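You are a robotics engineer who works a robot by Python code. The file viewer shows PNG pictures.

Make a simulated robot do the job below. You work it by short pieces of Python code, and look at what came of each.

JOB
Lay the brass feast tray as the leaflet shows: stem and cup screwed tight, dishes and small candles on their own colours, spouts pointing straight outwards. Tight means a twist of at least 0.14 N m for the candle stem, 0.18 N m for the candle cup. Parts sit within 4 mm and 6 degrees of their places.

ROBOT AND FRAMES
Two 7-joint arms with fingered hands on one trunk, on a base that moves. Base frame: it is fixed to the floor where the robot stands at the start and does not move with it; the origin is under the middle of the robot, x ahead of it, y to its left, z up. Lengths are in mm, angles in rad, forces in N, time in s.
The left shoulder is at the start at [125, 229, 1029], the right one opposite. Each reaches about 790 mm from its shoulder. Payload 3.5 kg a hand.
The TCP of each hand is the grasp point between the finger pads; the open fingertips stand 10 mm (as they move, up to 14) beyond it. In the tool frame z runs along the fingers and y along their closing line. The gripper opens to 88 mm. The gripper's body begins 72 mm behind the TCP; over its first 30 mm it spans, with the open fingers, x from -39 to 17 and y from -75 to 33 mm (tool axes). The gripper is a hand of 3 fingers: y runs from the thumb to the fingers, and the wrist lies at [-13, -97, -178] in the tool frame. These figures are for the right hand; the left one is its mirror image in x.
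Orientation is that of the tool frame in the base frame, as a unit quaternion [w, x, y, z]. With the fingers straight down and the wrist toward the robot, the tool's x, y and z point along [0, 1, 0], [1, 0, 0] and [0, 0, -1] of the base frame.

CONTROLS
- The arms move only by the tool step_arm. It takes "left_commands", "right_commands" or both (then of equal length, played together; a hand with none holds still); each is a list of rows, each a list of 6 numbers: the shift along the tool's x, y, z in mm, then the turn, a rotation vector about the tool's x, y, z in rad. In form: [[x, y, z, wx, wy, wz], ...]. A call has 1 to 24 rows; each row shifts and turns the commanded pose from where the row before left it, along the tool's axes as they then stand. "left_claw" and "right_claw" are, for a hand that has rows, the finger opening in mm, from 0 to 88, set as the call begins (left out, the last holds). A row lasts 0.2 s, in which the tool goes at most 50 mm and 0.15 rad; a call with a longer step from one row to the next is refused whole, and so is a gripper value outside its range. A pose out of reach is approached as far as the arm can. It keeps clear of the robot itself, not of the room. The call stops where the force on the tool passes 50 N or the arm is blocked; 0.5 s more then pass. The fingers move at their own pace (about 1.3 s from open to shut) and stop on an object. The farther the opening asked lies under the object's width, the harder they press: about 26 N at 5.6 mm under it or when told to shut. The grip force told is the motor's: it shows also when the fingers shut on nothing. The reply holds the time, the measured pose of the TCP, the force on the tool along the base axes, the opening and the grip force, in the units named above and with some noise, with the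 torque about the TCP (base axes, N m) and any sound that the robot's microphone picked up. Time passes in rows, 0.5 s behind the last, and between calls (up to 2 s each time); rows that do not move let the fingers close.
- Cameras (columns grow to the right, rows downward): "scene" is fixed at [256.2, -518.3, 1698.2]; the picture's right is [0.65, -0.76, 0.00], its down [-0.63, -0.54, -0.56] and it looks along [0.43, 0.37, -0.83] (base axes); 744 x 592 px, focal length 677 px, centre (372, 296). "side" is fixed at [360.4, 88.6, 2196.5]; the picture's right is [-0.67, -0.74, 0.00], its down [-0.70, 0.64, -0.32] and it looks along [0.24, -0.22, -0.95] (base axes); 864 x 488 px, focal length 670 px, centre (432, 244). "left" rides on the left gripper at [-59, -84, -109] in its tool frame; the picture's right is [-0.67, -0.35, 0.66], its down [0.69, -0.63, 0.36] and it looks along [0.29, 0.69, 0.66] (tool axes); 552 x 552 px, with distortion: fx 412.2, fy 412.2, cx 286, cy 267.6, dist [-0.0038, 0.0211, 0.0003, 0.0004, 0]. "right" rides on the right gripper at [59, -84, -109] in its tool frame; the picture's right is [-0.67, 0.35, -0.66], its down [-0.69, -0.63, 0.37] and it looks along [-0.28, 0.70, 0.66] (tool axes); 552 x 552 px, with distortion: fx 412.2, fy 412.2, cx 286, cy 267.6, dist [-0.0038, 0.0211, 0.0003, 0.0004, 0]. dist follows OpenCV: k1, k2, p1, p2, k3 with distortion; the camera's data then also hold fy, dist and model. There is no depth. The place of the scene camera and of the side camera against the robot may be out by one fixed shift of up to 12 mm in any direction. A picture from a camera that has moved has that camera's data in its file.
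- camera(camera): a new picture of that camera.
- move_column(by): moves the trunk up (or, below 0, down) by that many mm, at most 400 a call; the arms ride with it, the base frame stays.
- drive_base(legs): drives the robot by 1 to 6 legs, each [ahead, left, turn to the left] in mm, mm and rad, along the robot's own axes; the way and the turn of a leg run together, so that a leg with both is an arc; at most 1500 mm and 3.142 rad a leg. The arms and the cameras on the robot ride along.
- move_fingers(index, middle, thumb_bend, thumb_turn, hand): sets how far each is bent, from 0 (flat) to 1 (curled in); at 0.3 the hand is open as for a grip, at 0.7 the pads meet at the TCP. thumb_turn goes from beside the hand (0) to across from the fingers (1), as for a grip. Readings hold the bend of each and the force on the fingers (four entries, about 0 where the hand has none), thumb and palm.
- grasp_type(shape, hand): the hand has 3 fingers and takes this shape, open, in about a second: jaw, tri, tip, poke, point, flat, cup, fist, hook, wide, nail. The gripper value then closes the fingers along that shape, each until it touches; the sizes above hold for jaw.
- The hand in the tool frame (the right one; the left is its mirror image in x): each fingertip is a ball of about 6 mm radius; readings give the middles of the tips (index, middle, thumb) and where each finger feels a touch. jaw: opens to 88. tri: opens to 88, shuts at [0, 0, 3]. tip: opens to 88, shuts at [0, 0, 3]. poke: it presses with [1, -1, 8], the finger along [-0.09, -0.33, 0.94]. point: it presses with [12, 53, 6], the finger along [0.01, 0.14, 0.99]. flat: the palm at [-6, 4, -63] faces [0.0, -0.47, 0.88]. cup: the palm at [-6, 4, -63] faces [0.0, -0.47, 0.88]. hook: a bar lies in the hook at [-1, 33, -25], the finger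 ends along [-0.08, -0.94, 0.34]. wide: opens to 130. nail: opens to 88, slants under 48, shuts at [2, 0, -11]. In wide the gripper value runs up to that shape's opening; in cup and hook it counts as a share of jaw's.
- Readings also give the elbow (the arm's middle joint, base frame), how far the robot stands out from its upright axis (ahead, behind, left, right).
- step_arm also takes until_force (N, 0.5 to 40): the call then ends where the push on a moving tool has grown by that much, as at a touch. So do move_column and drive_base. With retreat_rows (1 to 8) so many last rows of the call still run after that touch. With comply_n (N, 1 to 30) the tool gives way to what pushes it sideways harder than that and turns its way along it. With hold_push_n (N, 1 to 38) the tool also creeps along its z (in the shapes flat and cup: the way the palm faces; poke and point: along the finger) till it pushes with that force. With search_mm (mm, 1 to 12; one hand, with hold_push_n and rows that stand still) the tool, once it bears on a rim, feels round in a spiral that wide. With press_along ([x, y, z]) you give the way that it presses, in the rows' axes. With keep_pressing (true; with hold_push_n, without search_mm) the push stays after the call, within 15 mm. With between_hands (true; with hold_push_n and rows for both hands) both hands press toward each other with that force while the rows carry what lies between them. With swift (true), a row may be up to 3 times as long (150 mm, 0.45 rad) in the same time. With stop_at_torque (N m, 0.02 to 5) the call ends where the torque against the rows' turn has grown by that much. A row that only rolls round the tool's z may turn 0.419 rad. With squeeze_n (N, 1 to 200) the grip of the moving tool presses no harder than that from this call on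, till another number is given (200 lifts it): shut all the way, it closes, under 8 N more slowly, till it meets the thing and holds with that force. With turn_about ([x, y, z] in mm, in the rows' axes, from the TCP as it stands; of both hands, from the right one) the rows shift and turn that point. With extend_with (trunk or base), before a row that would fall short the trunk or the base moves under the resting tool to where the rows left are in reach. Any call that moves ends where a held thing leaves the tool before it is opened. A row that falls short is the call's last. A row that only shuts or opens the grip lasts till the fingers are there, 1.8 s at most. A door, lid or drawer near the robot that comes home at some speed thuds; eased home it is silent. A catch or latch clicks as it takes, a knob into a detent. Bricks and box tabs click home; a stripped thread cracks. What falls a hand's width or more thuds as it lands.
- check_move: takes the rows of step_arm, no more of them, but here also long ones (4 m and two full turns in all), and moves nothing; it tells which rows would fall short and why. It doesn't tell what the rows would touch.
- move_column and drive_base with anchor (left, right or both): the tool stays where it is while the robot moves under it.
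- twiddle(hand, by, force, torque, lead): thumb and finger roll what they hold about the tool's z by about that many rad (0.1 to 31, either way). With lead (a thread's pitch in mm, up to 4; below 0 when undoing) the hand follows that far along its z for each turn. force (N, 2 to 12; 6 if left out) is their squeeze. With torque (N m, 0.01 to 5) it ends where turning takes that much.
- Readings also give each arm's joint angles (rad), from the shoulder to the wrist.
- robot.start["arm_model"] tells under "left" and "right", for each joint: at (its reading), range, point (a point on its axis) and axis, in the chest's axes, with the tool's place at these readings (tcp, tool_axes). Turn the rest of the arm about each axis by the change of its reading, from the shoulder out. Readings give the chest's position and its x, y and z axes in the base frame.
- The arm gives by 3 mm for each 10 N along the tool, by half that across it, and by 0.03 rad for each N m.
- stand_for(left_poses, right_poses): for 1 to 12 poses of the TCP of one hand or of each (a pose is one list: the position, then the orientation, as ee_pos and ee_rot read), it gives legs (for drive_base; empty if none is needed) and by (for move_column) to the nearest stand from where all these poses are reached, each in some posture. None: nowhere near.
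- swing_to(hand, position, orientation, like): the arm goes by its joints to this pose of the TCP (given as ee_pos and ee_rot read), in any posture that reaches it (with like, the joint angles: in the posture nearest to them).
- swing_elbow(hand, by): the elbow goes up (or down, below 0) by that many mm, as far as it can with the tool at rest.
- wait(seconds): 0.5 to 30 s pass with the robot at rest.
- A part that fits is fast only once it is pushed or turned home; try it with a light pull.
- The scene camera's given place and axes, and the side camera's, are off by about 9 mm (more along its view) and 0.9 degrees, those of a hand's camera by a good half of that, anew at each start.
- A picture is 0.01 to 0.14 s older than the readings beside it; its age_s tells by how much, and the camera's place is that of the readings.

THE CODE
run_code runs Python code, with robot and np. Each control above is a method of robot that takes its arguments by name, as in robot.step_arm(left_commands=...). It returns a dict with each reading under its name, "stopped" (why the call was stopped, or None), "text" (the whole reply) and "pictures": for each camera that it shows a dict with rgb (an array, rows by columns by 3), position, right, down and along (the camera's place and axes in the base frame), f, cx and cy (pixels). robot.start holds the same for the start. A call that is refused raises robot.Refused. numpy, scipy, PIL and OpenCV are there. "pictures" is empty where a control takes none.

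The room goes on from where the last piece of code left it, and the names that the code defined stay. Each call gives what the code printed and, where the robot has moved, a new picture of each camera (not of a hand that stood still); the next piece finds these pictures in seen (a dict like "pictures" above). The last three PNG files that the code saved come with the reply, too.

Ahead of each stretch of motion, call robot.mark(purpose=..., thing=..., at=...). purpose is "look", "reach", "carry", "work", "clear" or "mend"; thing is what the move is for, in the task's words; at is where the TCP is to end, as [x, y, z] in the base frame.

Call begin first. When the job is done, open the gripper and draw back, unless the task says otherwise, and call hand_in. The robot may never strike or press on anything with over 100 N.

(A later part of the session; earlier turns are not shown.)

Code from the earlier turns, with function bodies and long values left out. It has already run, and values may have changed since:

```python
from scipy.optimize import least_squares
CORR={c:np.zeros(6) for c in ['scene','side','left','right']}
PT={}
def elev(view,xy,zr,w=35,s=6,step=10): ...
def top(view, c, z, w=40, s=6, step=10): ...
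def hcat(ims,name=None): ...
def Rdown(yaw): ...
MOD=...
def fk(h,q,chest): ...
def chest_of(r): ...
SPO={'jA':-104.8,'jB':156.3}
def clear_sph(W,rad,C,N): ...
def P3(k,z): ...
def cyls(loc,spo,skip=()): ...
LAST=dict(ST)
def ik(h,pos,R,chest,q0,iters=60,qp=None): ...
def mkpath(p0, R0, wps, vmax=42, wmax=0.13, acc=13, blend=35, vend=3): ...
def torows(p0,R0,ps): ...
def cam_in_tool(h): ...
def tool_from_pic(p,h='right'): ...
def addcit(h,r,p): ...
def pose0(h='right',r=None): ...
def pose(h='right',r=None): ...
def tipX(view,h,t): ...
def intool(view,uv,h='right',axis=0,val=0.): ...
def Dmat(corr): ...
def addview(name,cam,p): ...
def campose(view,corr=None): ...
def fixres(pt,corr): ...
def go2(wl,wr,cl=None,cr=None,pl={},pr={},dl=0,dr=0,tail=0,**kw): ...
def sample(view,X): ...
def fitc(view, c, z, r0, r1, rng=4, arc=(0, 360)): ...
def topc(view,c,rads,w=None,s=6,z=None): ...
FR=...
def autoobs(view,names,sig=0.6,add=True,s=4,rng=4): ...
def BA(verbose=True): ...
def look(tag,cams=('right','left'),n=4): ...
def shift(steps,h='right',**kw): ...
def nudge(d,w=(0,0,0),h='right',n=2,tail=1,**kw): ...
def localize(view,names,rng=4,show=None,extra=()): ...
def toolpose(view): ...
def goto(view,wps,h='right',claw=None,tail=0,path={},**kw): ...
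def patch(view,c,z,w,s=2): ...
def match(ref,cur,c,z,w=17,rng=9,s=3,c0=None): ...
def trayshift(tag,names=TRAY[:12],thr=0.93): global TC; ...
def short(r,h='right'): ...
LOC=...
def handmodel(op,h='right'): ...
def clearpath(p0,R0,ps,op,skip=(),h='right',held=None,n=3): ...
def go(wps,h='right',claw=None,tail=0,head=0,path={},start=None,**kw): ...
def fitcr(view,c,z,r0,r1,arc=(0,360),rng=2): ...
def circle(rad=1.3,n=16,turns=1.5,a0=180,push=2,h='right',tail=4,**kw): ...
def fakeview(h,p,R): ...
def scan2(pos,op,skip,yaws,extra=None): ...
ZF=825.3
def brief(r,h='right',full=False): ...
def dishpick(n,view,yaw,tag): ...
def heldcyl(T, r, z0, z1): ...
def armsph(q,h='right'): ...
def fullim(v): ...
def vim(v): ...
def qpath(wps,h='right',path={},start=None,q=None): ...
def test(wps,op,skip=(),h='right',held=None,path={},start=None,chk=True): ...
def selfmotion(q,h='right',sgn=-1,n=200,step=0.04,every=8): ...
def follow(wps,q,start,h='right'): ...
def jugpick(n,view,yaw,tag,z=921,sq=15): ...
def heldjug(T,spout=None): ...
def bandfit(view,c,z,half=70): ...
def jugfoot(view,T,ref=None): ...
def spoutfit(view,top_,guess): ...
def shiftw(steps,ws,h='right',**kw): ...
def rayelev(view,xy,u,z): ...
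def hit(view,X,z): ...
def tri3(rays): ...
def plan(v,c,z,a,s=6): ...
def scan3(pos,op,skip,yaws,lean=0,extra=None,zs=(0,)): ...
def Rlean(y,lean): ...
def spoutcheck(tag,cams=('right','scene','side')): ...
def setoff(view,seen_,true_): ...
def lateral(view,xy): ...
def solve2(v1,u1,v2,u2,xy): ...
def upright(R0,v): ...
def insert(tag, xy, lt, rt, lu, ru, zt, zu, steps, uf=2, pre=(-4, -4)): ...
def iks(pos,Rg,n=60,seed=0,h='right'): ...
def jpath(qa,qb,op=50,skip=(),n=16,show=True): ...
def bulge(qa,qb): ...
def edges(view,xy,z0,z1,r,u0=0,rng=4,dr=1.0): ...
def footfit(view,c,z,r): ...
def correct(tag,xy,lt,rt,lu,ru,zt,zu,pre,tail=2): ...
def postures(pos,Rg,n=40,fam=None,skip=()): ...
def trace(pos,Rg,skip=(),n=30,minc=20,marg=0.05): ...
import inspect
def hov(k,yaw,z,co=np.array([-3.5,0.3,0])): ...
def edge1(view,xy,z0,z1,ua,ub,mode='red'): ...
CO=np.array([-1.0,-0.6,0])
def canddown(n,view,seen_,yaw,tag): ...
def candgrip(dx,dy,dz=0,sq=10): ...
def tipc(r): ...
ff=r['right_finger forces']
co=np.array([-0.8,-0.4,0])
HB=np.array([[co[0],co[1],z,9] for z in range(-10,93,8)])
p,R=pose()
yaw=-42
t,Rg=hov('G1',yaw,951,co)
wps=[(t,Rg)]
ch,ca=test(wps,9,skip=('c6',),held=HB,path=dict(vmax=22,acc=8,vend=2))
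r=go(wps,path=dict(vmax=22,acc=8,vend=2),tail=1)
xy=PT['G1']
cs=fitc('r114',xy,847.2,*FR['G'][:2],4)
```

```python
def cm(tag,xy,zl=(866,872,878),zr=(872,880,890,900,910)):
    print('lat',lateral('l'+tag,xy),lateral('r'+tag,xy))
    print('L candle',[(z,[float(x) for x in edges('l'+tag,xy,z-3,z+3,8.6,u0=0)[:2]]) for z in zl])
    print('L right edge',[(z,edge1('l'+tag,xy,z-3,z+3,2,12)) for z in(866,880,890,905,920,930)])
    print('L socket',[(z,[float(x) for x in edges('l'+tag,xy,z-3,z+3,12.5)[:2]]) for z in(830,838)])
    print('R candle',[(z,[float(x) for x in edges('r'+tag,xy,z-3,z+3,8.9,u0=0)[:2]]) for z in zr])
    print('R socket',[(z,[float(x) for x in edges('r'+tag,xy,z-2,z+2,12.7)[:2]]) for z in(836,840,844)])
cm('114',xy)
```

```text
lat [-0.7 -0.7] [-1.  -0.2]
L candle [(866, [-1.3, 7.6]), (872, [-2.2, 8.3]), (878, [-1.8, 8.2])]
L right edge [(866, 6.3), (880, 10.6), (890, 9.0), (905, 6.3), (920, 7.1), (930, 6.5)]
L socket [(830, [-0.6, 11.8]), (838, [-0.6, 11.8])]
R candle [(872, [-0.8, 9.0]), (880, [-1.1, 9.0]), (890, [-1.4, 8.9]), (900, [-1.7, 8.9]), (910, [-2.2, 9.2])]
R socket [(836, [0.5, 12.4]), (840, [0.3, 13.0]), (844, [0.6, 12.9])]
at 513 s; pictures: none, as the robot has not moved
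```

```python
r=correct('114',xy,-1.5,-0.9,-2.1,-3.4,860,949,(-4.5,-4.5))
look('115',['right','left']); CORR['v_l115']=CORR['v_l114'].copy()
cm('115',xy,zl=(858,866,872))
cs=fitc('r115',xy,847.2,*FR['G'][:2],4); print(cs)
hcat([elev('l115',xy,(820,900),w=20,s=8,step=5),elev('r115',xy,(810,890),w=20,s=8,step=5),topc('r115',cs,[9.5,13],w=20,s=14)],'a.png')
```

```text
tip [0.7 1.4] top [ 3.5 -0.6] tilt [-1.8  1.3] at tcp [ 3.6 -0.6]
right t 514.6 pos [780.  166.2 942.1] yaw -41.8 tilt [ 1.7 -1.1] F [0.2, 0.2, -0.18] open 7.0 ff [7.9, 1.9, 9.7, 0.0] q [1.68, 0.55, -1.92, 1.59, 1.68, -1.69, 2.94] elbow [ 639.   -7. 1283.] stopped: None
   > right_touch: [[4.5, 8.2, 3.3], [-6.2, 5.8, 2.7], [-0.3, -8.2, 3.6]]
lat [-0.7 -0.7] [-1.  -0.2]
L candle [(858, [-0.4, 8.2]), (866, [0.7, 9.0]), (872, [-0.7, 9.6])]
L right edge [(866, 9.6), (880, 8.0), (890, 8.8), (905, 8.0), (920, 7.9), (930, 7.8)]
L socket [(830, [-0.6, 11.8]), (838, [-0.6, 11.8])]
R candle [(872, [-0.4, 8.9]), (880, [-0.5, 8.8]), (890, [-0.5, 8.8]), (900, [-0.6, 8.8]), (910, [-0.9, 9.0])]
R socket [(836, [-0.7, 11.8]), (840, [-0.7, 12.2]), (844, [-0.7, 12.4])]
[781.  165.5 847.2]
at 515 s; pictures: scene, right, side, a.png
```

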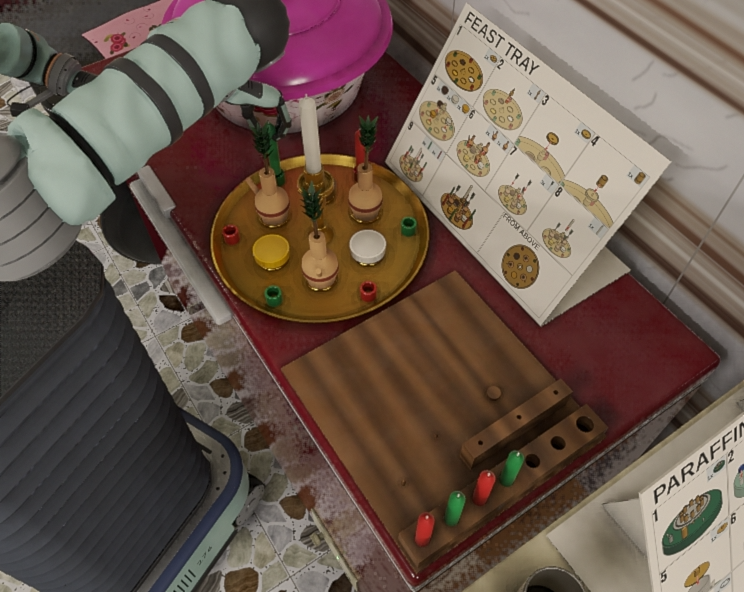

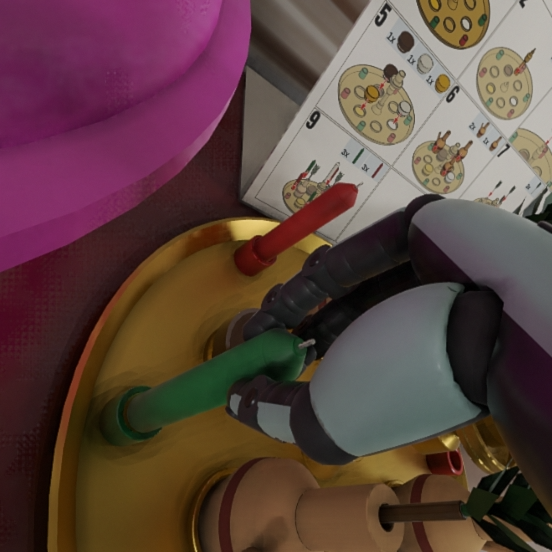

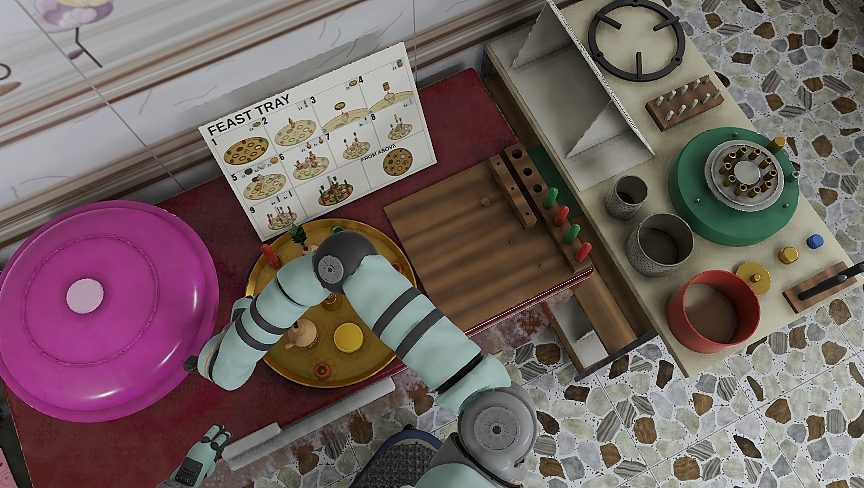

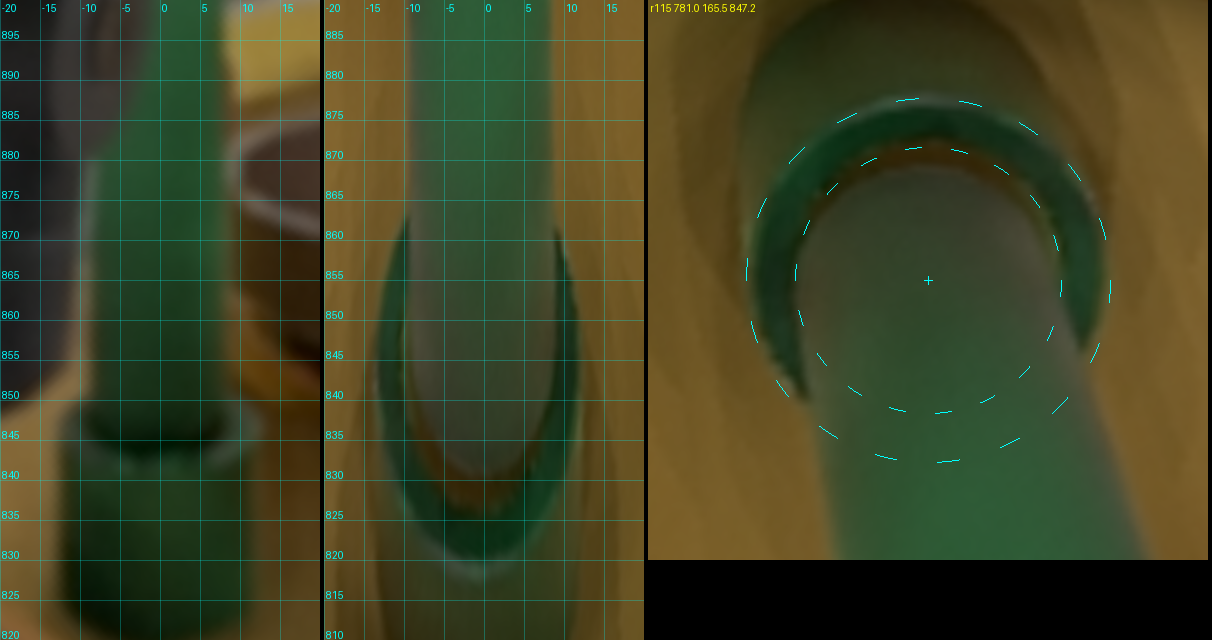

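```python
DOWN=[[0,0,-1.5],[0,0,-2],[0,0,-2],[0,0,-3],[0,0,-4],[0,0,-4],[0,0,-3],[0,0,-3],[0,0,-2],[0,0,-2],[0,0,-2]]
D=[list(d) for d in DOWN]; D[0][0]=0.3
r=shift(D,until_force=2.5)
look('116',['right','left']); CORR['v_l116']=CORR['v_l114'].copy()
hcat([elev('l116',xy,(820,950),w=20,s=5,step=5),elev('r116',xy,(810,950),w=20,s=5,step=5),top('r116',xy,847.2,20,14,5)],'a.png')
```

```text
right t 517.1 pos [780.2 166.2 918.5] yaw -41.9 tilt [ 1.6 -1.1] F [-0.7, 1.7, -0.3] open 6.3 ff [9.0, 2.1, 10.2, 0.0] q [1.64, 0.52, -1.94, 1.55, 1.64, -1.67, 2.94] elbow [ 643.   -3. 1266.] stopped: stopped in row 10 (right hand): the force on the tool changed by as much as was asked; the commanded pose now lies on the row's line, as far along as the tool got
   > right_touch: [[5.0, 8.0, 3.8], [-5.9, 6.4, 2.9], [0.8, -9.0, 3.0]]
at 517 s; pictures: scene, right, side, a.png
```

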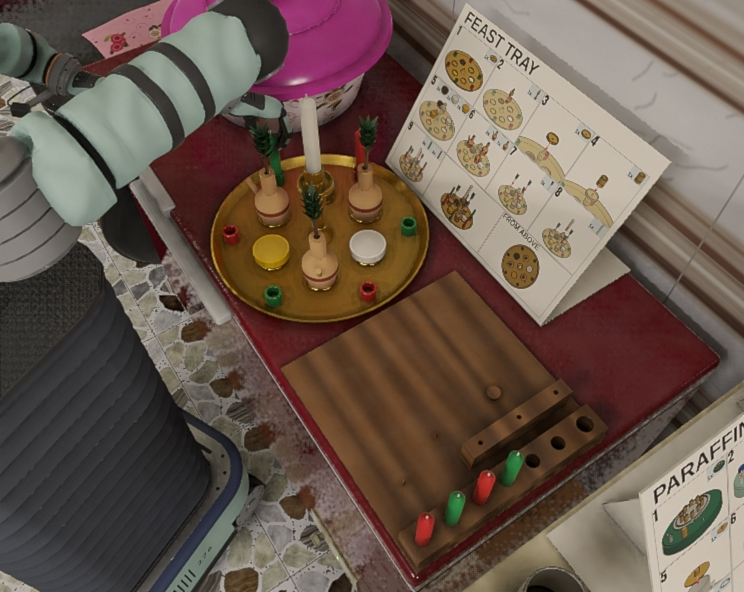

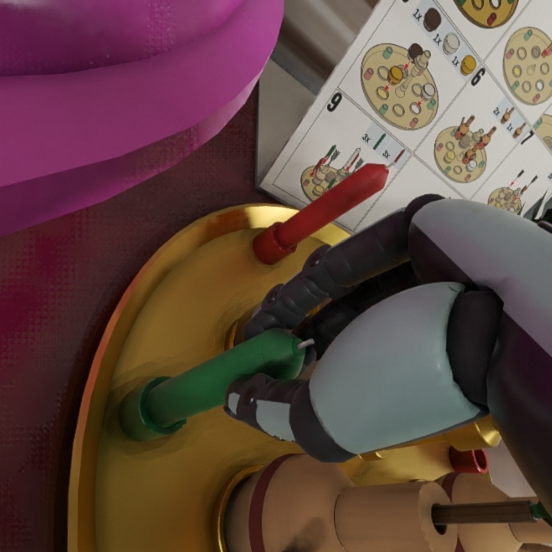

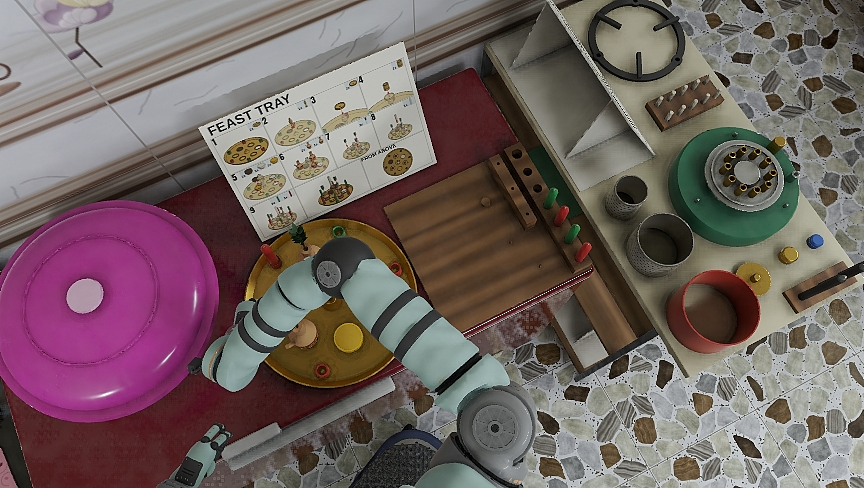

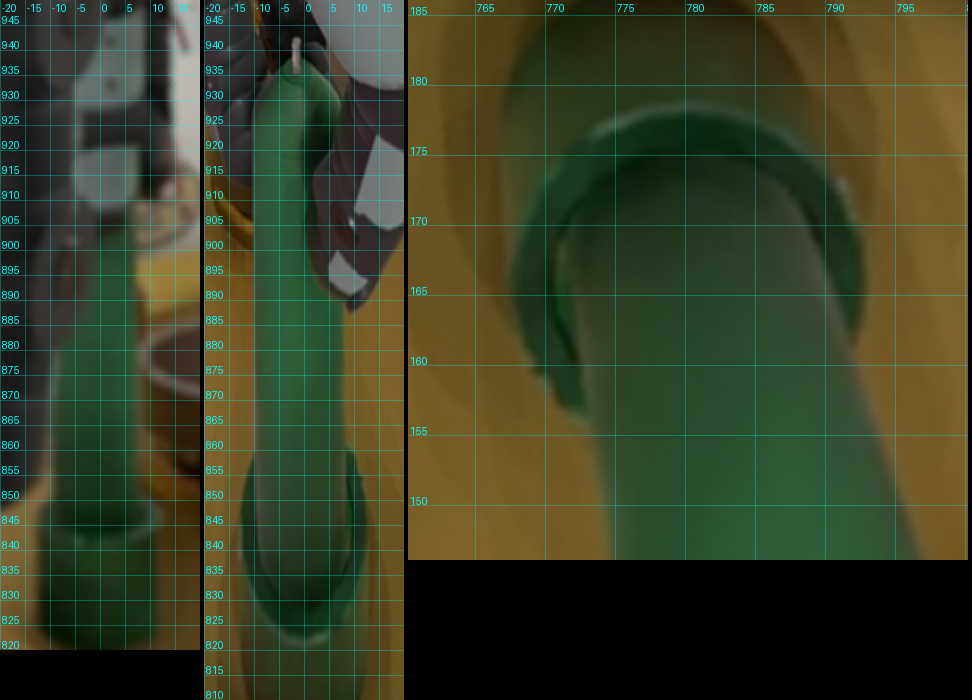

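```python
LOC['c6']=P3('G1',ZF)
def handclear(xy_,z,yaw,op,skip):
    Rg=Rdown(yaw); tg=np.r_[xy_[:2],0]-Rg@CO
    return clearpath(tg+[0,0,z+40],Rg,[(tg+[0,0,z+20],Rg),(tg+[0,0,z],Rg)],op,skip,'right',None)
for n,sk in(('c4',('c4',)),('c3',('c4','c3')),('c2',('c4','c3','c2')),('c1',('c4','c3','c2','c1'))):
    print(n,[(y,round(float(handclear(PT[n],922,y,36,sk)[0]))) for y in range(-100,101,20)])
for k in('G2','R2','G3','R3'):
    print(k,[(y,round(float(handclear(PT[k],917,y,36,())[0]))) for y in range(-100,101,10)])
```

```text
c4 [(-100, 30), (-80, 25), (-60, 14), (-40, 4), (-20, -3), (0, -1), (20, 8), (40, 18), (60, 28), (80, 27), (100, 19)]
c3 [(-100, 31), (-80, 26), (-60, 15), (-40, 5), (-20, -2), (0, -1), (20, 8), (40, 18), (60, 28), (80, 28), (100, 20)]
c2 [(-100, 30), (-80, 25), (-60, 15), (-40, 4), (-20, -3), (0, -1), (20, 8), (40, 18), (60, 28), (80, 28), (100, 19)]
c1 [(-100, 107), (-80, 110), (-60, 103), (-40, 96), (-20, 92), (0, 91), (20, 90), (40, 91), (60, 94), (80, 101), (100, 108)]
G2 [(-100, -20), (-90, -22), (-80, -18), (-70, -15), (-60, -17), (-50, -19), (-40, -12), (-30, -3), (-20, 6), (-10, 0), (0, 7), (10, 22), (20, 16), (30, 20), (40, 32), (50, 30), (60, 24), (70, 18), (80, 14), (90, 12), (100, 13)]
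R2 [(-100, -20), (-90, -20), (-80, -22), (-70, -19), (-60, -14), (-50, -8), (-40, -8), (-30, -7), (-20, 1), (-10, 13), (0, 26), (10, 40), (20, 43), (30, 42), (40, 38), (50, 34), (60, 27), (70, 20), (80, 15), (90, 12), (100, 11)]
G3 [(-100, 15), (-90, 19), (-80, 31), (-70, 28), (-60, 22), (-50, 17), (-40, 13), (-30, 11), (-20, 12), (-10, 10), (0, 10), (10, 13), (20, 18), (30, 23), (40, 25), (50, 28), (60, 30), (70, 28), (80, 22), (90, 12), (100, 2)]
R3 [(-100, 44), (-90, 42), (-80, 39), (-70, 34), (-60, 27), (-50, 21), (-40, 16), (-30, 13), (-20, 12), (-10, 13), (0, 11), (10, 12), (20, 16), (30, 21), (40, 25), (50, 27), (60, 30), (70, 30), (80, 28), (90, 19), (100, 6)]
at 517 s; pictures: none, as the robot has not moved
```

```python
p,R=pose(); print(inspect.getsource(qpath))
for yw in(45,55,-85):
    Rg=Rdown(yw); tg=np.r_[PT['c4'][:2],0]-Rg@CO
    p1=np.array([782,166,1030.])
    wps=[(np.array([790,165,1062]),Rdown(-42),25),(np.array([870,110,1070]),Rdown(-42),60),(np.array([895,-30,1065]),Rdown(-40),60),(np.array([830,-220,1045]),Rdown((yw-40)/2),120),(tg+[15,15,1010],Rg,40),(tg+[0,0,972],Rg)]
    wps0=[(p+[0,0,45],None,10),(p1,Rdown(-42),5)]+wps
    print('yaw',yw); test(wps0,36,skip=('c6',))
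    qpath(wps0)
```

```text
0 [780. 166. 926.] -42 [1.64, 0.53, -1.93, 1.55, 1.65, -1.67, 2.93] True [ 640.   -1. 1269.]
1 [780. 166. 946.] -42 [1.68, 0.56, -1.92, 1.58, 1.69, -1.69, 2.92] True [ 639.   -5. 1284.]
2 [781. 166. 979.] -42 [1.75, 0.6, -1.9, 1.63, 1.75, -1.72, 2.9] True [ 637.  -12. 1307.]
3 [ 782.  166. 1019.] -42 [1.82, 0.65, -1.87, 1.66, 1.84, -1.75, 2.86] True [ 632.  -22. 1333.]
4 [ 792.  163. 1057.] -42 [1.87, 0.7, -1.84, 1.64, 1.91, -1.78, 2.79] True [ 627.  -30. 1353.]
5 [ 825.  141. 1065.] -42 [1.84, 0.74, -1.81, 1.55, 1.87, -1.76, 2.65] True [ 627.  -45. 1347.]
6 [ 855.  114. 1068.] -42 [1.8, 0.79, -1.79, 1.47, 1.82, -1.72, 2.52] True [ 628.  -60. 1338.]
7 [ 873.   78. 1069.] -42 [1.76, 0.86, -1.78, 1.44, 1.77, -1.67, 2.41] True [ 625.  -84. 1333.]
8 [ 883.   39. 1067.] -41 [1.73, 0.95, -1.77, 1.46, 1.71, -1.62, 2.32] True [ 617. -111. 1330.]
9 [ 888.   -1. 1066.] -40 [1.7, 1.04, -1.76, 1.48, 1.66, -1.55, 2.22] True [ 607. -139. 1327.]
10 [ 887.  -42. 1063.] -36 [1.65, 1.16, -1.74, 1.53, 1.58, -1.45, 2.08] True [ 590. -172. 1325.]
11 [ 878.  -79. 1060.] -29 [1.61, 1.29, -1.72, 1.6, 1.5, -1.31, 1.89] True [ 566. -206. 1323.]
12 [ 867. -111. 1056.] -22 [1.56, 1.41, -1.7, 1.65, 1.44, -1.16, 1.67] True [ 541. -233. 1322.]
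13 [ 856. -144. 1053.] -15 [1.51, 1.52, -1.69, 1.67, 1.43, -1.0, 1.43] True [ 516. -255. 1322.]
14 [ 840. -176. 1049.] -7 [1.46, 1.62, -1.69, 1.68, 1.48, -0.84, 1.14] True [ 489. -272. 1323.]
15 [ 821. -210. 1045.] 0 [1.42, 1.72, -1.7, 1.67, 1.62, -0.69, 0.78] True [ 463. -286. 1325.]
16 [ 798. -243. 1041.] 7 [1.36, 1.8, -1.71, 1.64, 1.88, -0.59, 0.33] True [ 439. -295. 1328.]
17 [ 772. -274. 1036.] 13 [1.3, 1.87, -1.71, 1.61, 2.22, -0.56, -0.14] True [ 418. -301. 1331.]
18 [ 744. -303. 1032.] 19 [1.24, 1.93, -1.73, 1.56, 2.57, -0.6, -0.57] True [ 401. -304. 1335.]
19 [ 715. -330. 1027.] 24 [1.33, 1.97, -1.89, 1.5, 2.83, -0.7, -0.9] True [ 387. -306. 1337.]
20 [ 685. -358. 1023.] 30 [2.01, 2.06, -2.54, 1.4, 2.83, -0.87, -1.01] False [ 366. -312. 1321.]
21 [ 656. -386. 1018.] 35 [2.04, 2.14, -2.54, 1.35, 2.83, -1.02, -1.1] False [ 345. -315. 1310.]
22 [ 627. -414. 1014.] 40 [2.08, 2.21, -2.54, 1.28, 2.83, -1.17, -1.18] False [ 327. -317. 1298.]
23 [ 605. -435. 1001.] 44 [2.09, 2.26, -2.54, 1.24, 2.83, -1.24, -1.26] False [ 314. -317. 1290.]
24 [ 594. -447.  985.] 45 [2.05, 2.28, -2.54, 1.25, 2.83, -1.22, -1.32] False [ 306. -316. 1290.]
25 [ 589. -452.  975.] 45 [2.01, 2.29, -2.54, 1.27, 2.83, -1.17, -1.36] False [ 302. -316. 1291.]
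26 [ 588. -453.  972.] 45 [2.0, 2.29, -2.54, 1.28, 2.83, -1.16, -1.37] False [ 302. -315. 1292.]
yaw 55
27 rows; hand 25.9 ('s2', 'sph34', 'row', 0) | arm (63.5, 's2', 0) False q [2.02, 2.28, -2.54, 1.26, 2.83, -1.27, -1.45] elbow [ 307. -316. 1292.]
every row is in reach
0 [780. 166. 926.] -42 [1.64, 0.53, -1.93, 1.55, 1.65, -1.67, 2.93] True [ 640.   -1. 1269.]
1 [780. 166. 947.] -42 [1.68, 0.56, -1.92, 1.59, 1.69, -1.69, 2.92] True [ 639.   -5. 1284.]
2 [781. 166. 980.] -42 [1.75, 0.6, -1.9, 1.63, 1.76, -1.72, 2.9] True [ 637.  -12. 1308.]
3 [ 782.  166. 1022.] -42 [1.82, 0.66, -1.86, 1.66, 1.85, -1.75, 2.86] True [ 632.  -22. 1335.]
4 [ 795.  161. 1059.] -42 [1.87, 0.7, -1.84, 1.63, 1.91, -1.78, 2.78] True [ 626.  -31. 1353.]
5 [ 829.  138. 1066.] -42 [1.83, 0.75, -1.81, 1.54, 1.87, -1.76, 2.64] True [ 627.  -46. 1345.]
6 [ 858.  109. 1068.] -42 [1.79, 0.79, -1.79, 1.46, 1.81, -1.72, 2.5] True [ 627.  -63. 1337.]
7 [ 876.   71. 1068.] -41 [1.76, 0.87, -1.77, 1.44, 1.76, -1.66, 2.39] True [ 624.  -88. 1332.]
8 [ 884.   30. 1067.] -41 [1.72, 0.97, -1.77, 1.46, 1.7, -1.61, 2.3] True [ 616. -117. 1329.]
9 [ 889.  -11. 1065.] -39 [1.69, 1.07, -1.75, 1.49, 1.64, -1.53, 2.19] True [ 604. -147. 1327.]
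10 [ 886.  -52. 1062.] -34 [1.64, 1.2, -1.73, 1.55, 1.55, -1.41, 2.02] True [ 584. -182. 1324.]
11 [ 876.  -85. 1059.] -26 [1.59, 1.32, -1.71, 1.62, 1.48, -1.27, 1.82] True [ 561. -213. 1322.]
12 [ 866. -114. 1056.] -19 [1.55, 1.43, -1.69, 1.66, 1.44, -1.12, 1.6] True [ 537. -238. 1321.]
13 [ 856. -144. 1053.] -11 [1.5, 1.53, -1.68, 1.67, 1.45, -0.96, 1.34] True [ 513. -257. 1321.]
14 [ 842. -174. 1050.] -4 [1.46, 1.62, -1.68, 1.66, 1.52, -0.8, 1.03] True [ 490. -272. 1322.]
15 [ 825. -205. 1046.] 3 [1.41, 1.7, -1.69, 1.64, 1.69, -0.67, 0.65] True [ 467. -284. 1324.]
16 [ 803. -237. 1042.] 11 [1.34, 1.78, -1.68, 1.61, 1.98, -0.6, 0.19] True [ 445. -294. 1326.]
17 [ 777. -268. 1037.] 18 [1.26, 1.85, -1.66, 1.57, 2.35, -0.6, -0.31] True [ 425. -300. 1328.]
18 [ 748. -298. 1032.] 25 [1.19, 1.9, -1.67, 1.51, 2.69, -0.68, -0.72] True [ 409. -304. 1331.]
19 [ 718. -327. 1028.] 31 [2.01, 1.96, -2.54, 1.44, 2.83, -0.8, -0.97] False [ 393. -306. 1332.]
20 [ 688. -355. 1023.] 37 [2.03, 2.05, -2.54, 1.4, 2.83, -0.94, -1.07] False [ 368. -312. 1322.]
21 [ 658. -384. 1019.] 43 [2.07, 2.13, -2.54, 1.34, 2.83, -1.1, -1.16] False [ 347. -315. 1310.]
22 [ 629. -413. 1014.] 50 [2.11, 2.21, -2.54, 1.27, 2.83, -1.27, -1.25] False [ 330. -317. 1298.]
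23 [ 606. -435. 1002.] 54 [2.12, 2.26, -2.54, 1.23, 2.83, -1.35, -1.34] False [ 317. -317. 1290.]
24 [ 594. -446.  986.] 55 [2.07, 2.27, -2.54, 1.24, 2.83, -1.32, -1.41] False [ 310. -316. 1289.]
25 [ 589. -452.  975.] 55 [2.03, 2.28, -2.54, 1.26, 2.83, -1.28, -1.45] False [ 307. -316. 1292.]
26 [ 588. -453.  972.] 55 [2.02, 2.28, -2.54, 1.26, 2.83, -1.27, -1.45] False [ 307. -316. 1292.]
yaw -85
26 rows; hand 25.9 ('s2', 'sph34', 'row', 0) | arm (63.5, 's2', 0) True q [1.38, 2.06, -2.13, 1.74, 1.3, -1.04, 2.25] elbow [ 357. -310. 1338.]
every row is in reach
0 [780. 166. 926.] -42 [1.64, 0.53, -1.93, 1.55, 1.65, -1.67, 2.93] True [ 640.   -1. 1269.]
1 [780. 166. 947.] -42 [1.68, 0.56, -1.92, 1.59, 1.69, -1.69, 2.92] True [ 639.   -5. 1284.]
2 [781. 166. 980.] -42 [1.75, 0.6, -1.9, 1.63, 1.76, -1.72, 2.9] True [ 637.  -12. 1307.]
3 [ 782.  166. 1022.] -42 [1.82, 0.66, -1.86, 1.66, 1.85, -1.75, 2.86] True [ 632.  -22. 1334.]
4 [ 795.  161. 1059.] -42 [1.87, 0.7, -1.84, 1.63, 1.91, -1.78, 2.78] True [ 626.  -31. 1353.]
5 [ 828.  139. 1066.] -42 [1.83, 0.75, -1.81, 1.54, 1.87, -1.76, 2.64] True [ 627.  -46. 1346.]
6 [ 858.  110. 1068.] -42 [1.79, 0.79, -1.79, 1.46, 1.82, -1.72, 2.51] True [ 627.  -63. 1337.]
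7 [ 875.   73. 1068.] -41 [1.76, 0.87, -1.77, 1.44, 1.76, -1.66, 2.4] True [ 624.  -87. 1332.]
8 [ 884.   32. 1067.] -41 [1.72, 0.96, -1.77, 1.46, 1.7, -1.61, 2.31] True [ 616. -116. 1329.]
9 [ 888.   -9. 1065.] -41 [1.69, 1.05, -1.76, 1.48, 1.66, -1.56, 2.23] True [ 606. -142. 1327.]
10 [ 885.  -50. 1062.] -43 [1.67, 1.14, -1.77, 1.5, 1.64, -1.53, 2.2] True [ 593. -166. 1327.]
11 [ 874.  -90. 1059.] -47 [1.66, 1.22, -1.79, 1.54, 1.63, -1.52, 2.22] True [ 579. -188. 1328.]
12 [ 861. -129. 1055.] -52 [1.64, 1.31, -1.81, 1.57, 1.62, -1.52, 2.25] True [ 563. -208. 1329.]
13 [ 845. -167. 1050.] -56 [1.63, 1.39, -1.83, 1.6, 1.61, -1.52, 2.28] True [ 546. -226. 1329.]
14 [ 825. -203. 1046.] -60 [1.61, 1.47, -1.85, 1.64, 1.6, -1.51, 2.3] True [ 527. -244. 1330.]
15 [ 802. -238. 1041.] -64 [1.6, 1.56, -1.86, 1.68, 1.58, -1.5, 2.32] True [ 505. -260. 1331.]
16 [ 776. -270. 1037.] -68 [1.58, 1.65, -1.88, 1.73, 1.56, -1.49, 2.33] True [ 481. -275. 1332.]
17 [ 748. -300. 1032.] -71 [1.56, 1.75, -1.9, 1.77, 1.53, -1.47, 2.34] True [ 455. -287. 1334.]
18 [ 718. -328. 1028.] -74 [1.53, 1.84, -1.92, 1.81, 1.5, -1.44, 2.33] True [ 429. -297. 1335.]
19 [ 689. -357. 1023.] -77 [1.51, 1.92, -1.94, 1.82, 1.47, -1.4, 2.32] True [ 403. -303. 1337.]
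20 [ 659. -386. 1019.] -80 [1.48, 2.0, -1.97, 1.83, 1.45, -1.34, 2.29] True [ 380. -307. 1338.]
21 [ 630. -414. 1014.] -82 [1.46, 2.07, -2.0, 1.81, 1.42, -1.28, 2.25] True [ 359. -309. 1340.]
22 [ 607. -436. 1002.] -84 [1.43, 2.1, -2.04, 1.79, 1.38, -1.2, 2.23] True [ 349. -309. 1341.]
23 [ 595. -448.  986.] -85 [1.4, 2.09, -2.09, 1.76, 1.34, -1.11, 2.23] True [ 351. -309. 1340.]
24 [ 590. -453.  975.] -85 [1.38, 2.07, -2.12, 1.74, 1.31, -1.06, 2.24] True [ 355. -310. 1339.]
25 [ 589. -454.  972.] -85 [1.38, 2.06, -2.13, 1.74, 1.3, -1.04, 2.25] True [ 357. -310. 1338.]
at 517 s; pictures: scene, side
```

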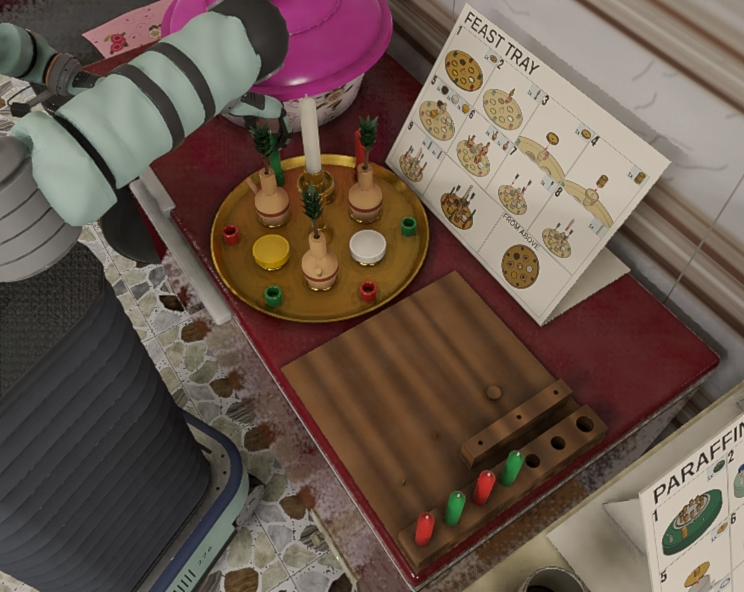

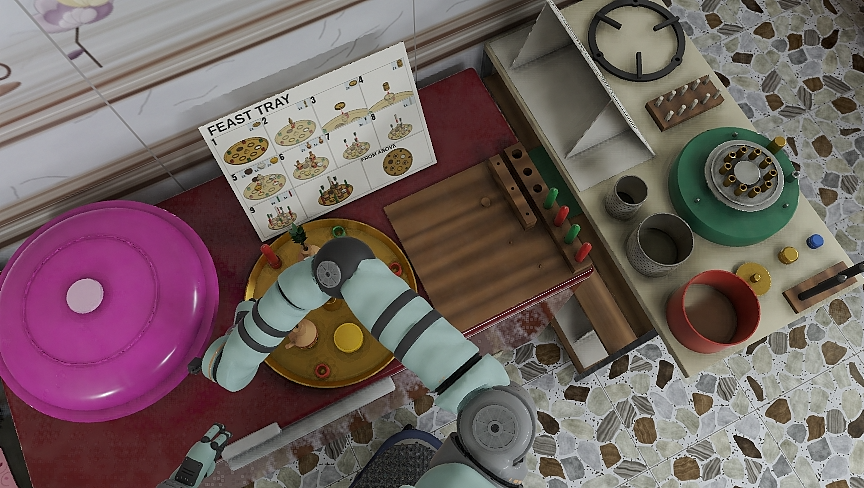

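```python
ch_=chest_of(LAST); print(MOD['right']['rng'].round(2).tolist())
for n,yw,z in(('c4',50,922),('c4',50,1030),('c3',50,922),('c1',50,922),('G2',45,917),('G2',45,1030),('R2',35,917),('G3',55,917),('R3',60,917),('G3',-80,917),('R3',-85,917)):
    print(n,yw,z); _=trace(np.r_[PT[n][:2],z],Rdown(yw),skip=(n,),n=20)
```

```text
1.33] [363, -321, 1182] | best 118
   n 41 | from 116 [0.88, 1.55, -2.49, 0.71, -1.94, -1.63, -1.87] [454, -300, 1243] | to 117 [0.05, 1.6, -0.93, 0.72, -2.8, -1.51, -1.62] [393, -320, 1226] | best 117
   n 48 | from 119 [0.88, 1.13, 2.5, 0.71, 1.18, 2.26, -0.13] [507, -261, 1178] | to 87 [0.25, 0.95, 1.3, 0.72, 2.79, 2.53, 0.26] [422, -272, 1094] | best 120
c4 50 1030
   n 123 | from 218 [1.41, 1.88, -2.49, 0.88, -0.33, 1.61, 0.56] [404, -307, 1321] | to 157 [-0.03, 1.15, 0.98, 0.9, -2.81, 2.52, 0.61] [375, -308, 1141] | best 219
   n 34 | from 214 [-0.48, 1.47, 0.45, 0.87, 2.8, -1.84, -1.04] [337, -329, 1228] | to 145 [0.1, 1.1, 1.11, 0.9, 2.33, -2.8, -0.33] [396, -298, 1129] | best 215
   n 31 | from 215 [1.43, 1.35, 2.51, 0.88, -0.98, -2.16, -1.74] [516, -262, 1291] | to 213 [1.11, 1.15, 2.14, 0.9, 0.14, -2.8, -1.21] [533, -249, 1224] | best 216
   n 66 | from 215 [1.44, 1.88, -2.51, 0.89, -2.52, -1.6, -1.63] [404, -307, 1322] | to 215 [-0.66, 1.8, -0.13, 0.86, -2.8, -1.6, -1.44] [368, -320, 1298] | best 216
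   n 20 | from 217 [1.43, 1.35, 2.51, 0.88, 0.66, 2.17, -0.11] [516, -261, 1290] | to 213 [1.11, 1.15, 2.15, 0.9, 0.81, 2.8, -0.54] [533, -249, 1224] | best 218
c3 50 922
   n 118 | from 120 [0.95, 1.7, -2.48, 0.96, 0.18, 1.49, 0.24] [430, -308, 1277] | to 87 [-0.11, 0.91, 1.05, 0.97, -2.81, 2.36, 0.57] [342, -281, 1078] | best 120
   n 53 | from 116 [0.97, 1.69, -2.51, 0.96, -2.08, -1.49, -2.04] [432, -307, 1278] | to 117 [-0.44, 1.67, -0.51, 0.96, -2.81, -1.37, -1.73] [355, -327, 1256] | best 117
   n 46 | from 117 [-0.55, 1.36, 0.23, 0.95, 2.8, -1.54, -1.35] [308, -327, 1197] | to 73 [0.11, 0.83, 1.34, 0.98, 2.01, -2.81, -0.57] [387, -260, 1060] | best 118
   n 24 | from 117 [0.96, 1.11, 2.5, 0.96, -0.38, -2.34, -1.79] [521, -252, 1185] | to 107 [0.77, 0.95, 2.2, 0.97, 0.46, -2.79, -1.29] [511, -240, 1133] | best 117
   n 14 | from 119 [0.96, 1.11, 2.5, 0.96, 1.03, 2.35, -0.38] [521, -251, 1184] | to 107 [0.77, 0.95, 2.2, 0.97, 1.13, 2.79, -0.62] [511, -240, 1133] | best 119
   n 4 | from 74 [0.08, 0.84, 1.3, 0.98, 2.79, 2.74, 0.17] [381, -263, 1062] | to 73 [0.11, 0.83, 1.33, 0.98, 2.68, 2.8, 0.09] [387, -261, 1061] | best 75
c1 50 922
   n 55 | from 128 [-1.1, 1.37, 0.38, 1.25, -0.86, 1.29, 0.8] [245, -325, 1257] | to 128 [-0.35, 0.73, 1.17, 1.29, -2.79, 2.49, 0.53] [262, -259, 1053] | best 129
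   n 60 | from 129 [0.95, 1.9, -2.5, 1.27, -2.21, -1.35, -2.27] [383, -313, 1316] | to 129 [-1.1, 1.88, -0.38, 1.25, -2.25, -1.3, -2.21] [361, -317, 1315] | best 130
   n 46 | from 129 [-1.0, 1.24, 0.5, 1.26, 2.8, -1.4, -1.45] [226, -319, 1226] | to 128 [-0.24, 0.69, 1.29, 1.29, 2.39, -2.79, -0.45] [287, -249, 1037] | best 129
   n 14 | from 129 [0.96, 1.11, 2.51, 1.27, -0.37, -2.49, -1.99] [521, -251, 1183] | to 122 [0.86, 1.01, 2.41, 1.27, 0.08, -2.8, -1.68] [519, -242, 1153] | best 129
   n 18 | from 129 [2.35, 1.98, 2.48, 1.16, -2.34, -1.33, -2.21] [367, -313, 1312] | to 129 [2.92, 1.97, 1.86, 1.14, -2.25, -1.35, -2.23] [373, -311, 1312] | best 130
   n 9 | from 128 [0.95, 1.1, 2.5, 1.27, 0.82, 2.51, -0.81] [521, -251, 1181] | to 122 [0.86, 1.01, 2.41, 1.27, 0.74, 2.8, -1.02] [519, -242, 1153] | best 129
G2 45 917
   n 107 | from 94 [1.67, 1.11, -2.51, 1.34, 0.44, 0.42, 1.24] [593, -172, 1309] | to 48 [0.5, 0.54, 0.24, 1.33, -2.81, 1.72, 1.86] [506, -142, 1028] | best 98
   n 9 | from 46 [1.66, 0.26, 2.5, 1.34, 1.62, 1.47, 0.59] [636, 32, 1251] | to 20 [1.54, 0.12, 2.24, 1.34, 1.74, 1.68, 0.62] [627, 54, 1208] | best 46
   n 11 | from 47 [1.67, 0.27, 2.51, 1.34, -0.69, -1.45, -1.71] [637, 30, 1253] | to 22 [1.55, 0.14, 2.26, 1.34, -0.41, -1.66, -1.53] [629, 53, 1212] | best 48
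   n 78 | from 22 [0.56, 0.37, 0.47, 1.33, 1.25, -1.9, -0.29] [515, -97, 1016] | to 98 [1.39, 1.26, -1.98, 1.35, 2.79, -0.41, -0.95] [566, -217, 1272] | best 99
   n 9 | from 91 [1.67, 1.11, -2.51, 1.34, -2.5, -0.42, -1.68] [593, -173, 1309] | to 94 [1.6, 1.17, -2.36, 1.34, -2.8, -0.38, -1.48] [585, -188, 1300] | best 94
G2 45 1030
   n 95 | from 137 [1.95, 1.29, -2.5, 1.47, -0.25, 0.5, 1.85] [553, -199, 1373] | to 97 [0.61, 0.71, 0.2, 1.46, -2.79, 1.96, 1.95] [531, -172, 1073] | best 143
   n 48 | from 127 [1.95, 0.33, 2.49, 1.48, 1.37, 1.49, 0.65] [624, 37, 1344] | to 22 [0.99, 0.12, 1.03, 1.49, 2.08, 2.6, 0.86] [586, 7, 1082] | best 127
   n 5 | from 21 [0.78, 0.32, 0.66, 1.48, 2.66, 2.44, 1.32] [561, -66, 1053] | to 30 [0.74, 0.37, 0.59, 1.47, 2.79, 2.38, 1.42] [556, -82, 1051] | best 30
   n 68 | from 128 [1.96, 0.34, 2.51, 1.47, -0.94, -1.47, -1.64] [624, 34, 1349] | to 22 [0.99, 0.12, 1.03, 1.49, 1.07, -2.6, -0.15] [586, 6, 1082] | best 129
   n 92 | from 21 [0.78, 0.32, 0.65, 1.48, 1.4, -2.44, 0.06] [561, -67, 1053] | to 143 [1.82, 1.37, -2.25, 1.48, 2.8, -0.54, -0.76] [544, -220, 1352] | best 144
R2 35 917
   n 222 | from 89 [1.71, 1.59, -2.51, 1.96, -0.58, -0.1, 2.28] [491, -269, 1332] | to 77 [1.71, 0.21, 2.51, 1.96, -0.35, -1.75, -1.95] [633, 51, 1261] | best 92
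   n 42 | from 84 [1.54, 1.64, -2.28, 1.97, -2.81, 0.09, -1.92] [478, -280, 1319] | to 84 [0.66, 1.69, -1.24, 1.98, -1.99, 0.31, -2.95] [440, -305, 1273] | best 84
   n 10 | from 91 [1.71, 1.58, -2.51, 1.96, 2.49, 0.1, -0.89] [492, -268, 1332] | to 91 [1.66, 1.61, -2.44, 1.96, 2.8, 0.09, -1.21] [487, -272, 1328] | best 92
   n 69 | from 76 [1.7, 0.2, 2.5, 1.96, 1.7, 1.77, 0.12] [632, 53, 1259] | to 77 [0.27, 0.09, 0.76, 1.97, 2.8, 2.33, 1.39] [415, -53, 955] | best 77
G3 55 917
   n 38 | from 78 [-0.08, 1.36, -0.36, 2.32, -2.3, 0.84, 2.95] [378, -315, 1167] | to 69 [-0.17, 0.46, 0.18, 2.31, -2.81, 1.87, 2.01] [303, -170, 975] | best 78
   n 15 | from 71 [-0.02, -0.04, 0.46, 2.32, 2.8, 2.51, 1.23] [324, -28, 939] | to 74 [0.08, -0.21, 0.6, 2.33, 2.41, 2.8, 0.8] [343, 24, 944] | best 74
   n 131 | from 73 [0.08, -0.2, 0.6, 2.33, 1.75, -2.79, 0.14] [342, 22, 944] | to 68 [1.68, 1.53, -2.5, 2.33, -0.2, -0.33, 1.74] [506, -260, 1328] | best 74
   n 31 | from 78 [1.14, 1.66, -1.85, 2.35, -2.8, 0.35, -2.36] [467, -291, 1290] | to 78 [0.3, 1.6, -0.87, 2.34, -2.38, 0.54, -2.95] [423, -312, 1236] | best 78
   n 10 | from 73 [1.69, -0.23, 2.51, 2.33, 0.04, -2.24, -1.94] [578, 161, 1215] | to 72 [1.57, -0.35, 2.37, 2.34, 0.26, -2.43, -1.68] [556, 176, 1178] | best 73
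   n 2 | from 76 [1.68, 1.53, -2.51, 2.33, 2.77, 0.33, -1.56] [506, -260, 1328] | to 77 [1.67, 1.53, -2.49, 2.33, 2.8, 0.33, -1.59] [505, -261, 1327] | best 77
   n 6 | from 69 [1.69, -0.23, 2.51, 2.33, 1.58, 2.24, -0.4] [577, 161, 1214] | to 69 [1.59, -0.34, 2.39, 2.34, 1.54, 2.4, -0.4] [559, 174, 1183] | best 69
R3 60 917
   n 114 | from 47 [1.88, 0.86, -2.51, 2.2, -0.16, -0.55, 2.36] [618, -90, 1351] | to 53 [0.14, -0.34, 0.19, 2.18, 1.09, -2.36, -0.09] [350, 78, 959] | best 57
   n 14 | from 56 [0.14, -0.34, 0.19, 2.18, 2.47, 2.36, 1.3] [350, 77, 959] | to 48 [0.11, -0.05, 0.0, 2.18, 2.8, 2.19, 1.71] [361, -4, 942] | best 57
   n 28 | from 55 [1.37, 1.16, -1.87, 2.22, -2.8, 0.62, -2.22] [584, -195, 1259] | to 47 [0.71, 1.11, -1.07, 2.21, -2.6, 0.99, -2.95] [524, -233, 1143] | best 57
   n 5 | from 55 [1.88, 0.86, -2.51, 2.2, 2.7, 0.55, -1.07] [618, -90, 1350] | to 51 [1.83, 0.91, -2.45, 2.2, 2.8, 0.53, -1.21] [616, -107, 1342] | best 55
G3 -80 917
   n 13 | from 87 [0.01, -0.34, -0.05, 2.23, -0.12, -2.49, 2.02] [318, 76, 957] | to 82 [0.02, -0.21, -0.11, 2.23, 0.23, -2.8, 2.36] [327, 41, 947] | best 87
   n 35 | from 84 [1.93, 0.66, -2.5, 2.25, -2.13, 1.29, -0.1] [626, -29, 1354] | to 78 [1.29, 1.04, -1.75, 2.28, -2.8, 2.22, -0.75] [598, -172, 1228] | best 86
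   n 49 | from 90 [1.94, 0.65, -2.51, 2.25, 1.73, -1.27, -2.53] [625, -25, 1356] | to 65 [0.92, 1.03, -1.33, 2.27, 2.22, -2.8, -2.03] [562, -200, 1157] | best 91
R3 -85 917
   n 53 | from 90 [2.13, 0.13, -2.52, 1.8, -1.28, 1.06, -0.37] [580, 135, 1365] | to 45 [1.31, 0.59, -1.55, 1.83, -2.8, 2.49, -0.91] [631, -47, 1185] | best 91
   n 54 | from 86 [2.12, 0.14, -2.51, 1.8, 2.42, -1.07, -2.94] [581, 133, 1365] | to 44 [1.19, 0.58, -1.41, 1.83, 2.46, -2.81, -1.87] [621, -56, 1154] | best 86
at 517 s; pictures: none, as the robot has not moved
```

```python
yw=-70; Rg=Rdown(yw); tg=np.r_[PT['c4'][:2],0]-Rg@CO
p,R=pose()
wpsA=[(p+[0,0,45],None,10),(np.array([782,166,1030.]),Rdown(-42))]
wpsB=[(np.array([790,165,1062]),Rdown(-42),25),(np.array([870,110,1070]),Rdown(-42),60),(np.array([895,-30,1065]),Rdown(-45),60),(np.array([830,-220,1045]),Rdown(-58),120),(tg+[15,15,1010],Rg,40),(tg+[0,0,972],Rg)]
ch,ca=test(wpsA+wpsB,36,skip=('c6',)); assert ch>15 and ca>30
robot.mark(purpose='clear',thing='green small candle',at=[782,166,1030])
r=robot.step_arm(right_commands=[[0]*6]*2,right_claw=36); brief(r); assert r['right_opening']>28
r=go(wpsA,path=dict(vend=18))
ch,ca=test(wpsB,36); assert ch>15 and ca>30
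robot.mark(purpose='reach',thing='green small candle',at=[float(tg[0]),float(tg[1]),923])
r=go(wpsB)
look('117',['right']); v='r117'
hcat([vim(v),top(v,PT['c4'],940,14,14,5),elev(v,PT['c4'],(820,955),w=20,s=4,step=10)],'a.png')
```

```text
26 rows; hand 25.9 ('s2', 'sph34', 'row', 0) | arm (63.5, 's2', 0) True q [1.37, 2.13, -2.15, 1.76, 1.14, -0.82, 2.01] elbow [ 338. -309. 1342.]
every row is in reach
right t 518.7 pos [778.8 165.1 917.6] yaw -41.9 tilt [ 1.7 -1.1] F [-0.08, -0.02, -0.02] open 36.0 ff [0.0, 0.0, 0.1, 0.0] q [1.64, 0.52, -1.94, 1.55, 1.64, -1.67, 2.94] elbow [ 643.   -3. 1266.] stopped: None
right t 520.3 pos [ 782.6  166.2 1032. ] yaw -42.2 tilt [ 0.2 -0.1] F [-0.1, 0.7, 0.4] open 36.4 ff [0.1, 0.0, 0.0, 0.0] q [1.85, 0.66, -1.86, 1.66, 1.88, -1.76, 2.86] elbow [ 628.  -22. 1341.] stopped: None
23 rows; hand 26.3 ('c4', 'sph31', 'row', 22) | arm (77.4, 'big', 8) True q [1.37, 2.12, -2.15, 1.76, 1.14, -0.83, 2.01] elbow [ 338. -310. 1341.]
every row is in reach
right t 526.0 pos [ 591.  -453.8  972.3] yaw -69.7 tilt [0.1 0.1] F [-0.2, 0.2, 0.4] open 36.4 ff [0.1, 0.0, 0.0, 0.0] q [1.36, 2.13, -2.14, 1.78, 1.14, -0.83, 2.02] elbow [ 337. -313. 1343.] stopped: None
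at 526 s; pictures: scene, right, side, a.png
```

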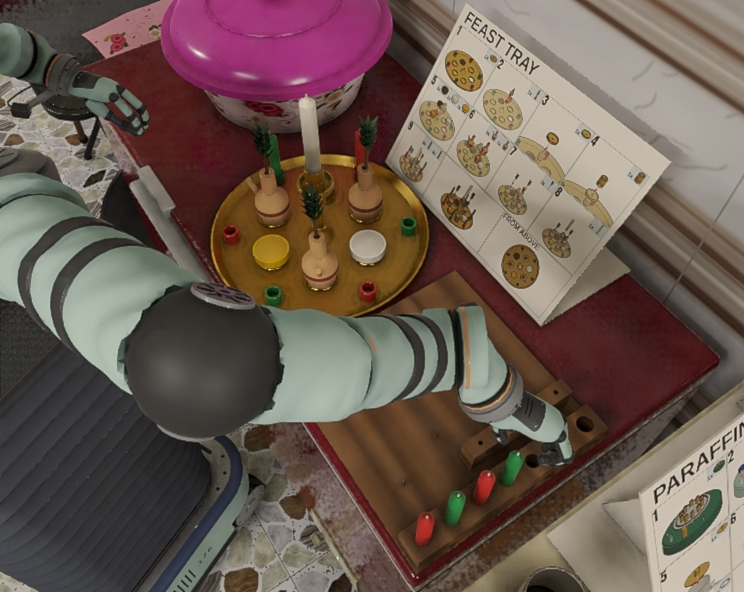

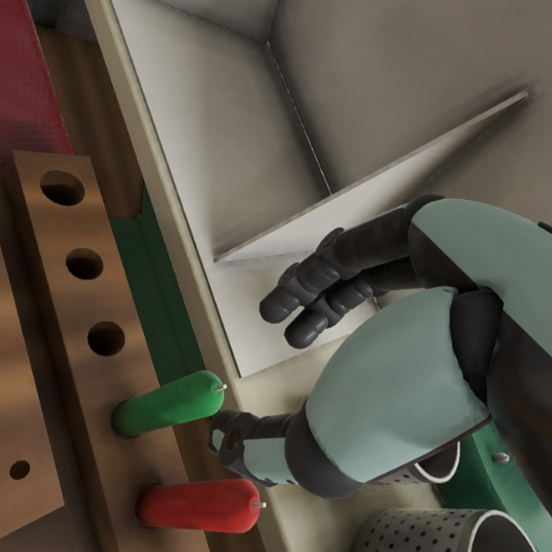

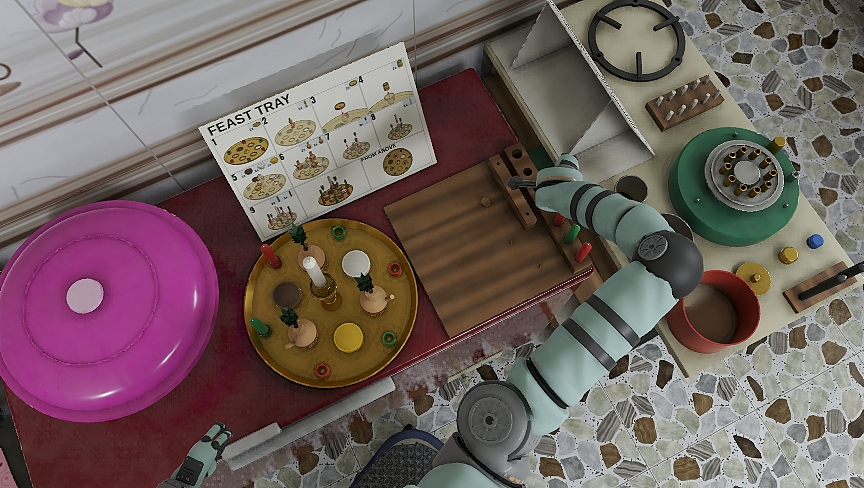

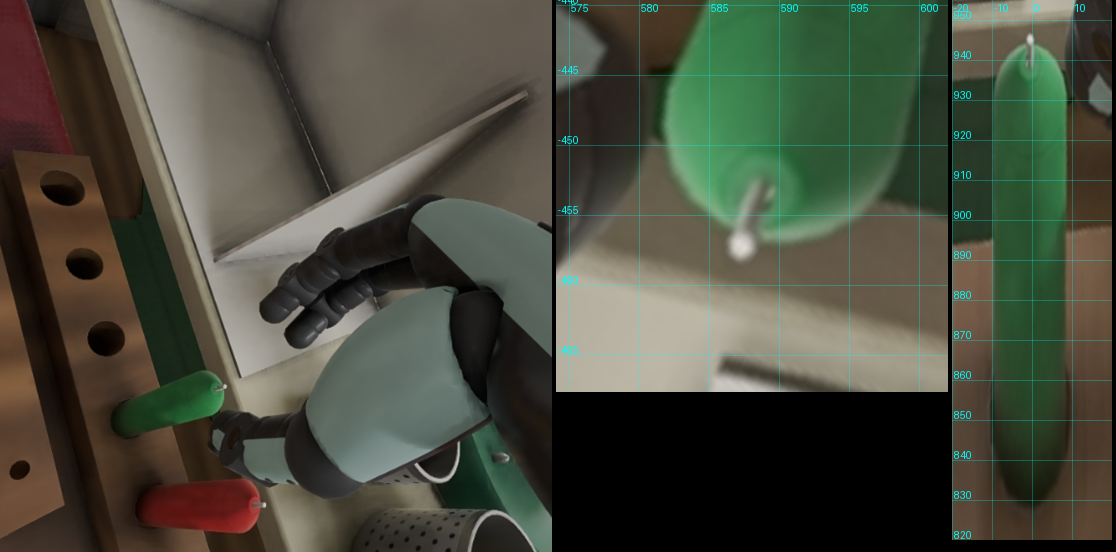

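```python
p,R=canddown('c4','r117',[588.7,-453.2],-70,'118')
```

```text
6 rows; hand 19.7 ('c3', 'sph28', 'row', 5) | arm (110.2, 'c3', 5) True q [1.31, 1.97, -2.27, 1.7, 0.96, -0.7, 2.26] elbow [ 379. -314. 1330.]
every row is in reach
right t 527.6 pos [ 589.8 -455.6  921.5] yaw -70.2 tilt [-0.1  0.1] F [-0.8, 0.2, 0.9] open 36.4 ff [0.0, 0.1, 0.0, 0.0] q [1.28, 1.97, -2.25, 1.7, 0.96, -0.69, 2.25] elbow [ 379. -315. 1331.] stopped: None
at 528 s; pictures: scene, right, side, a.png
```

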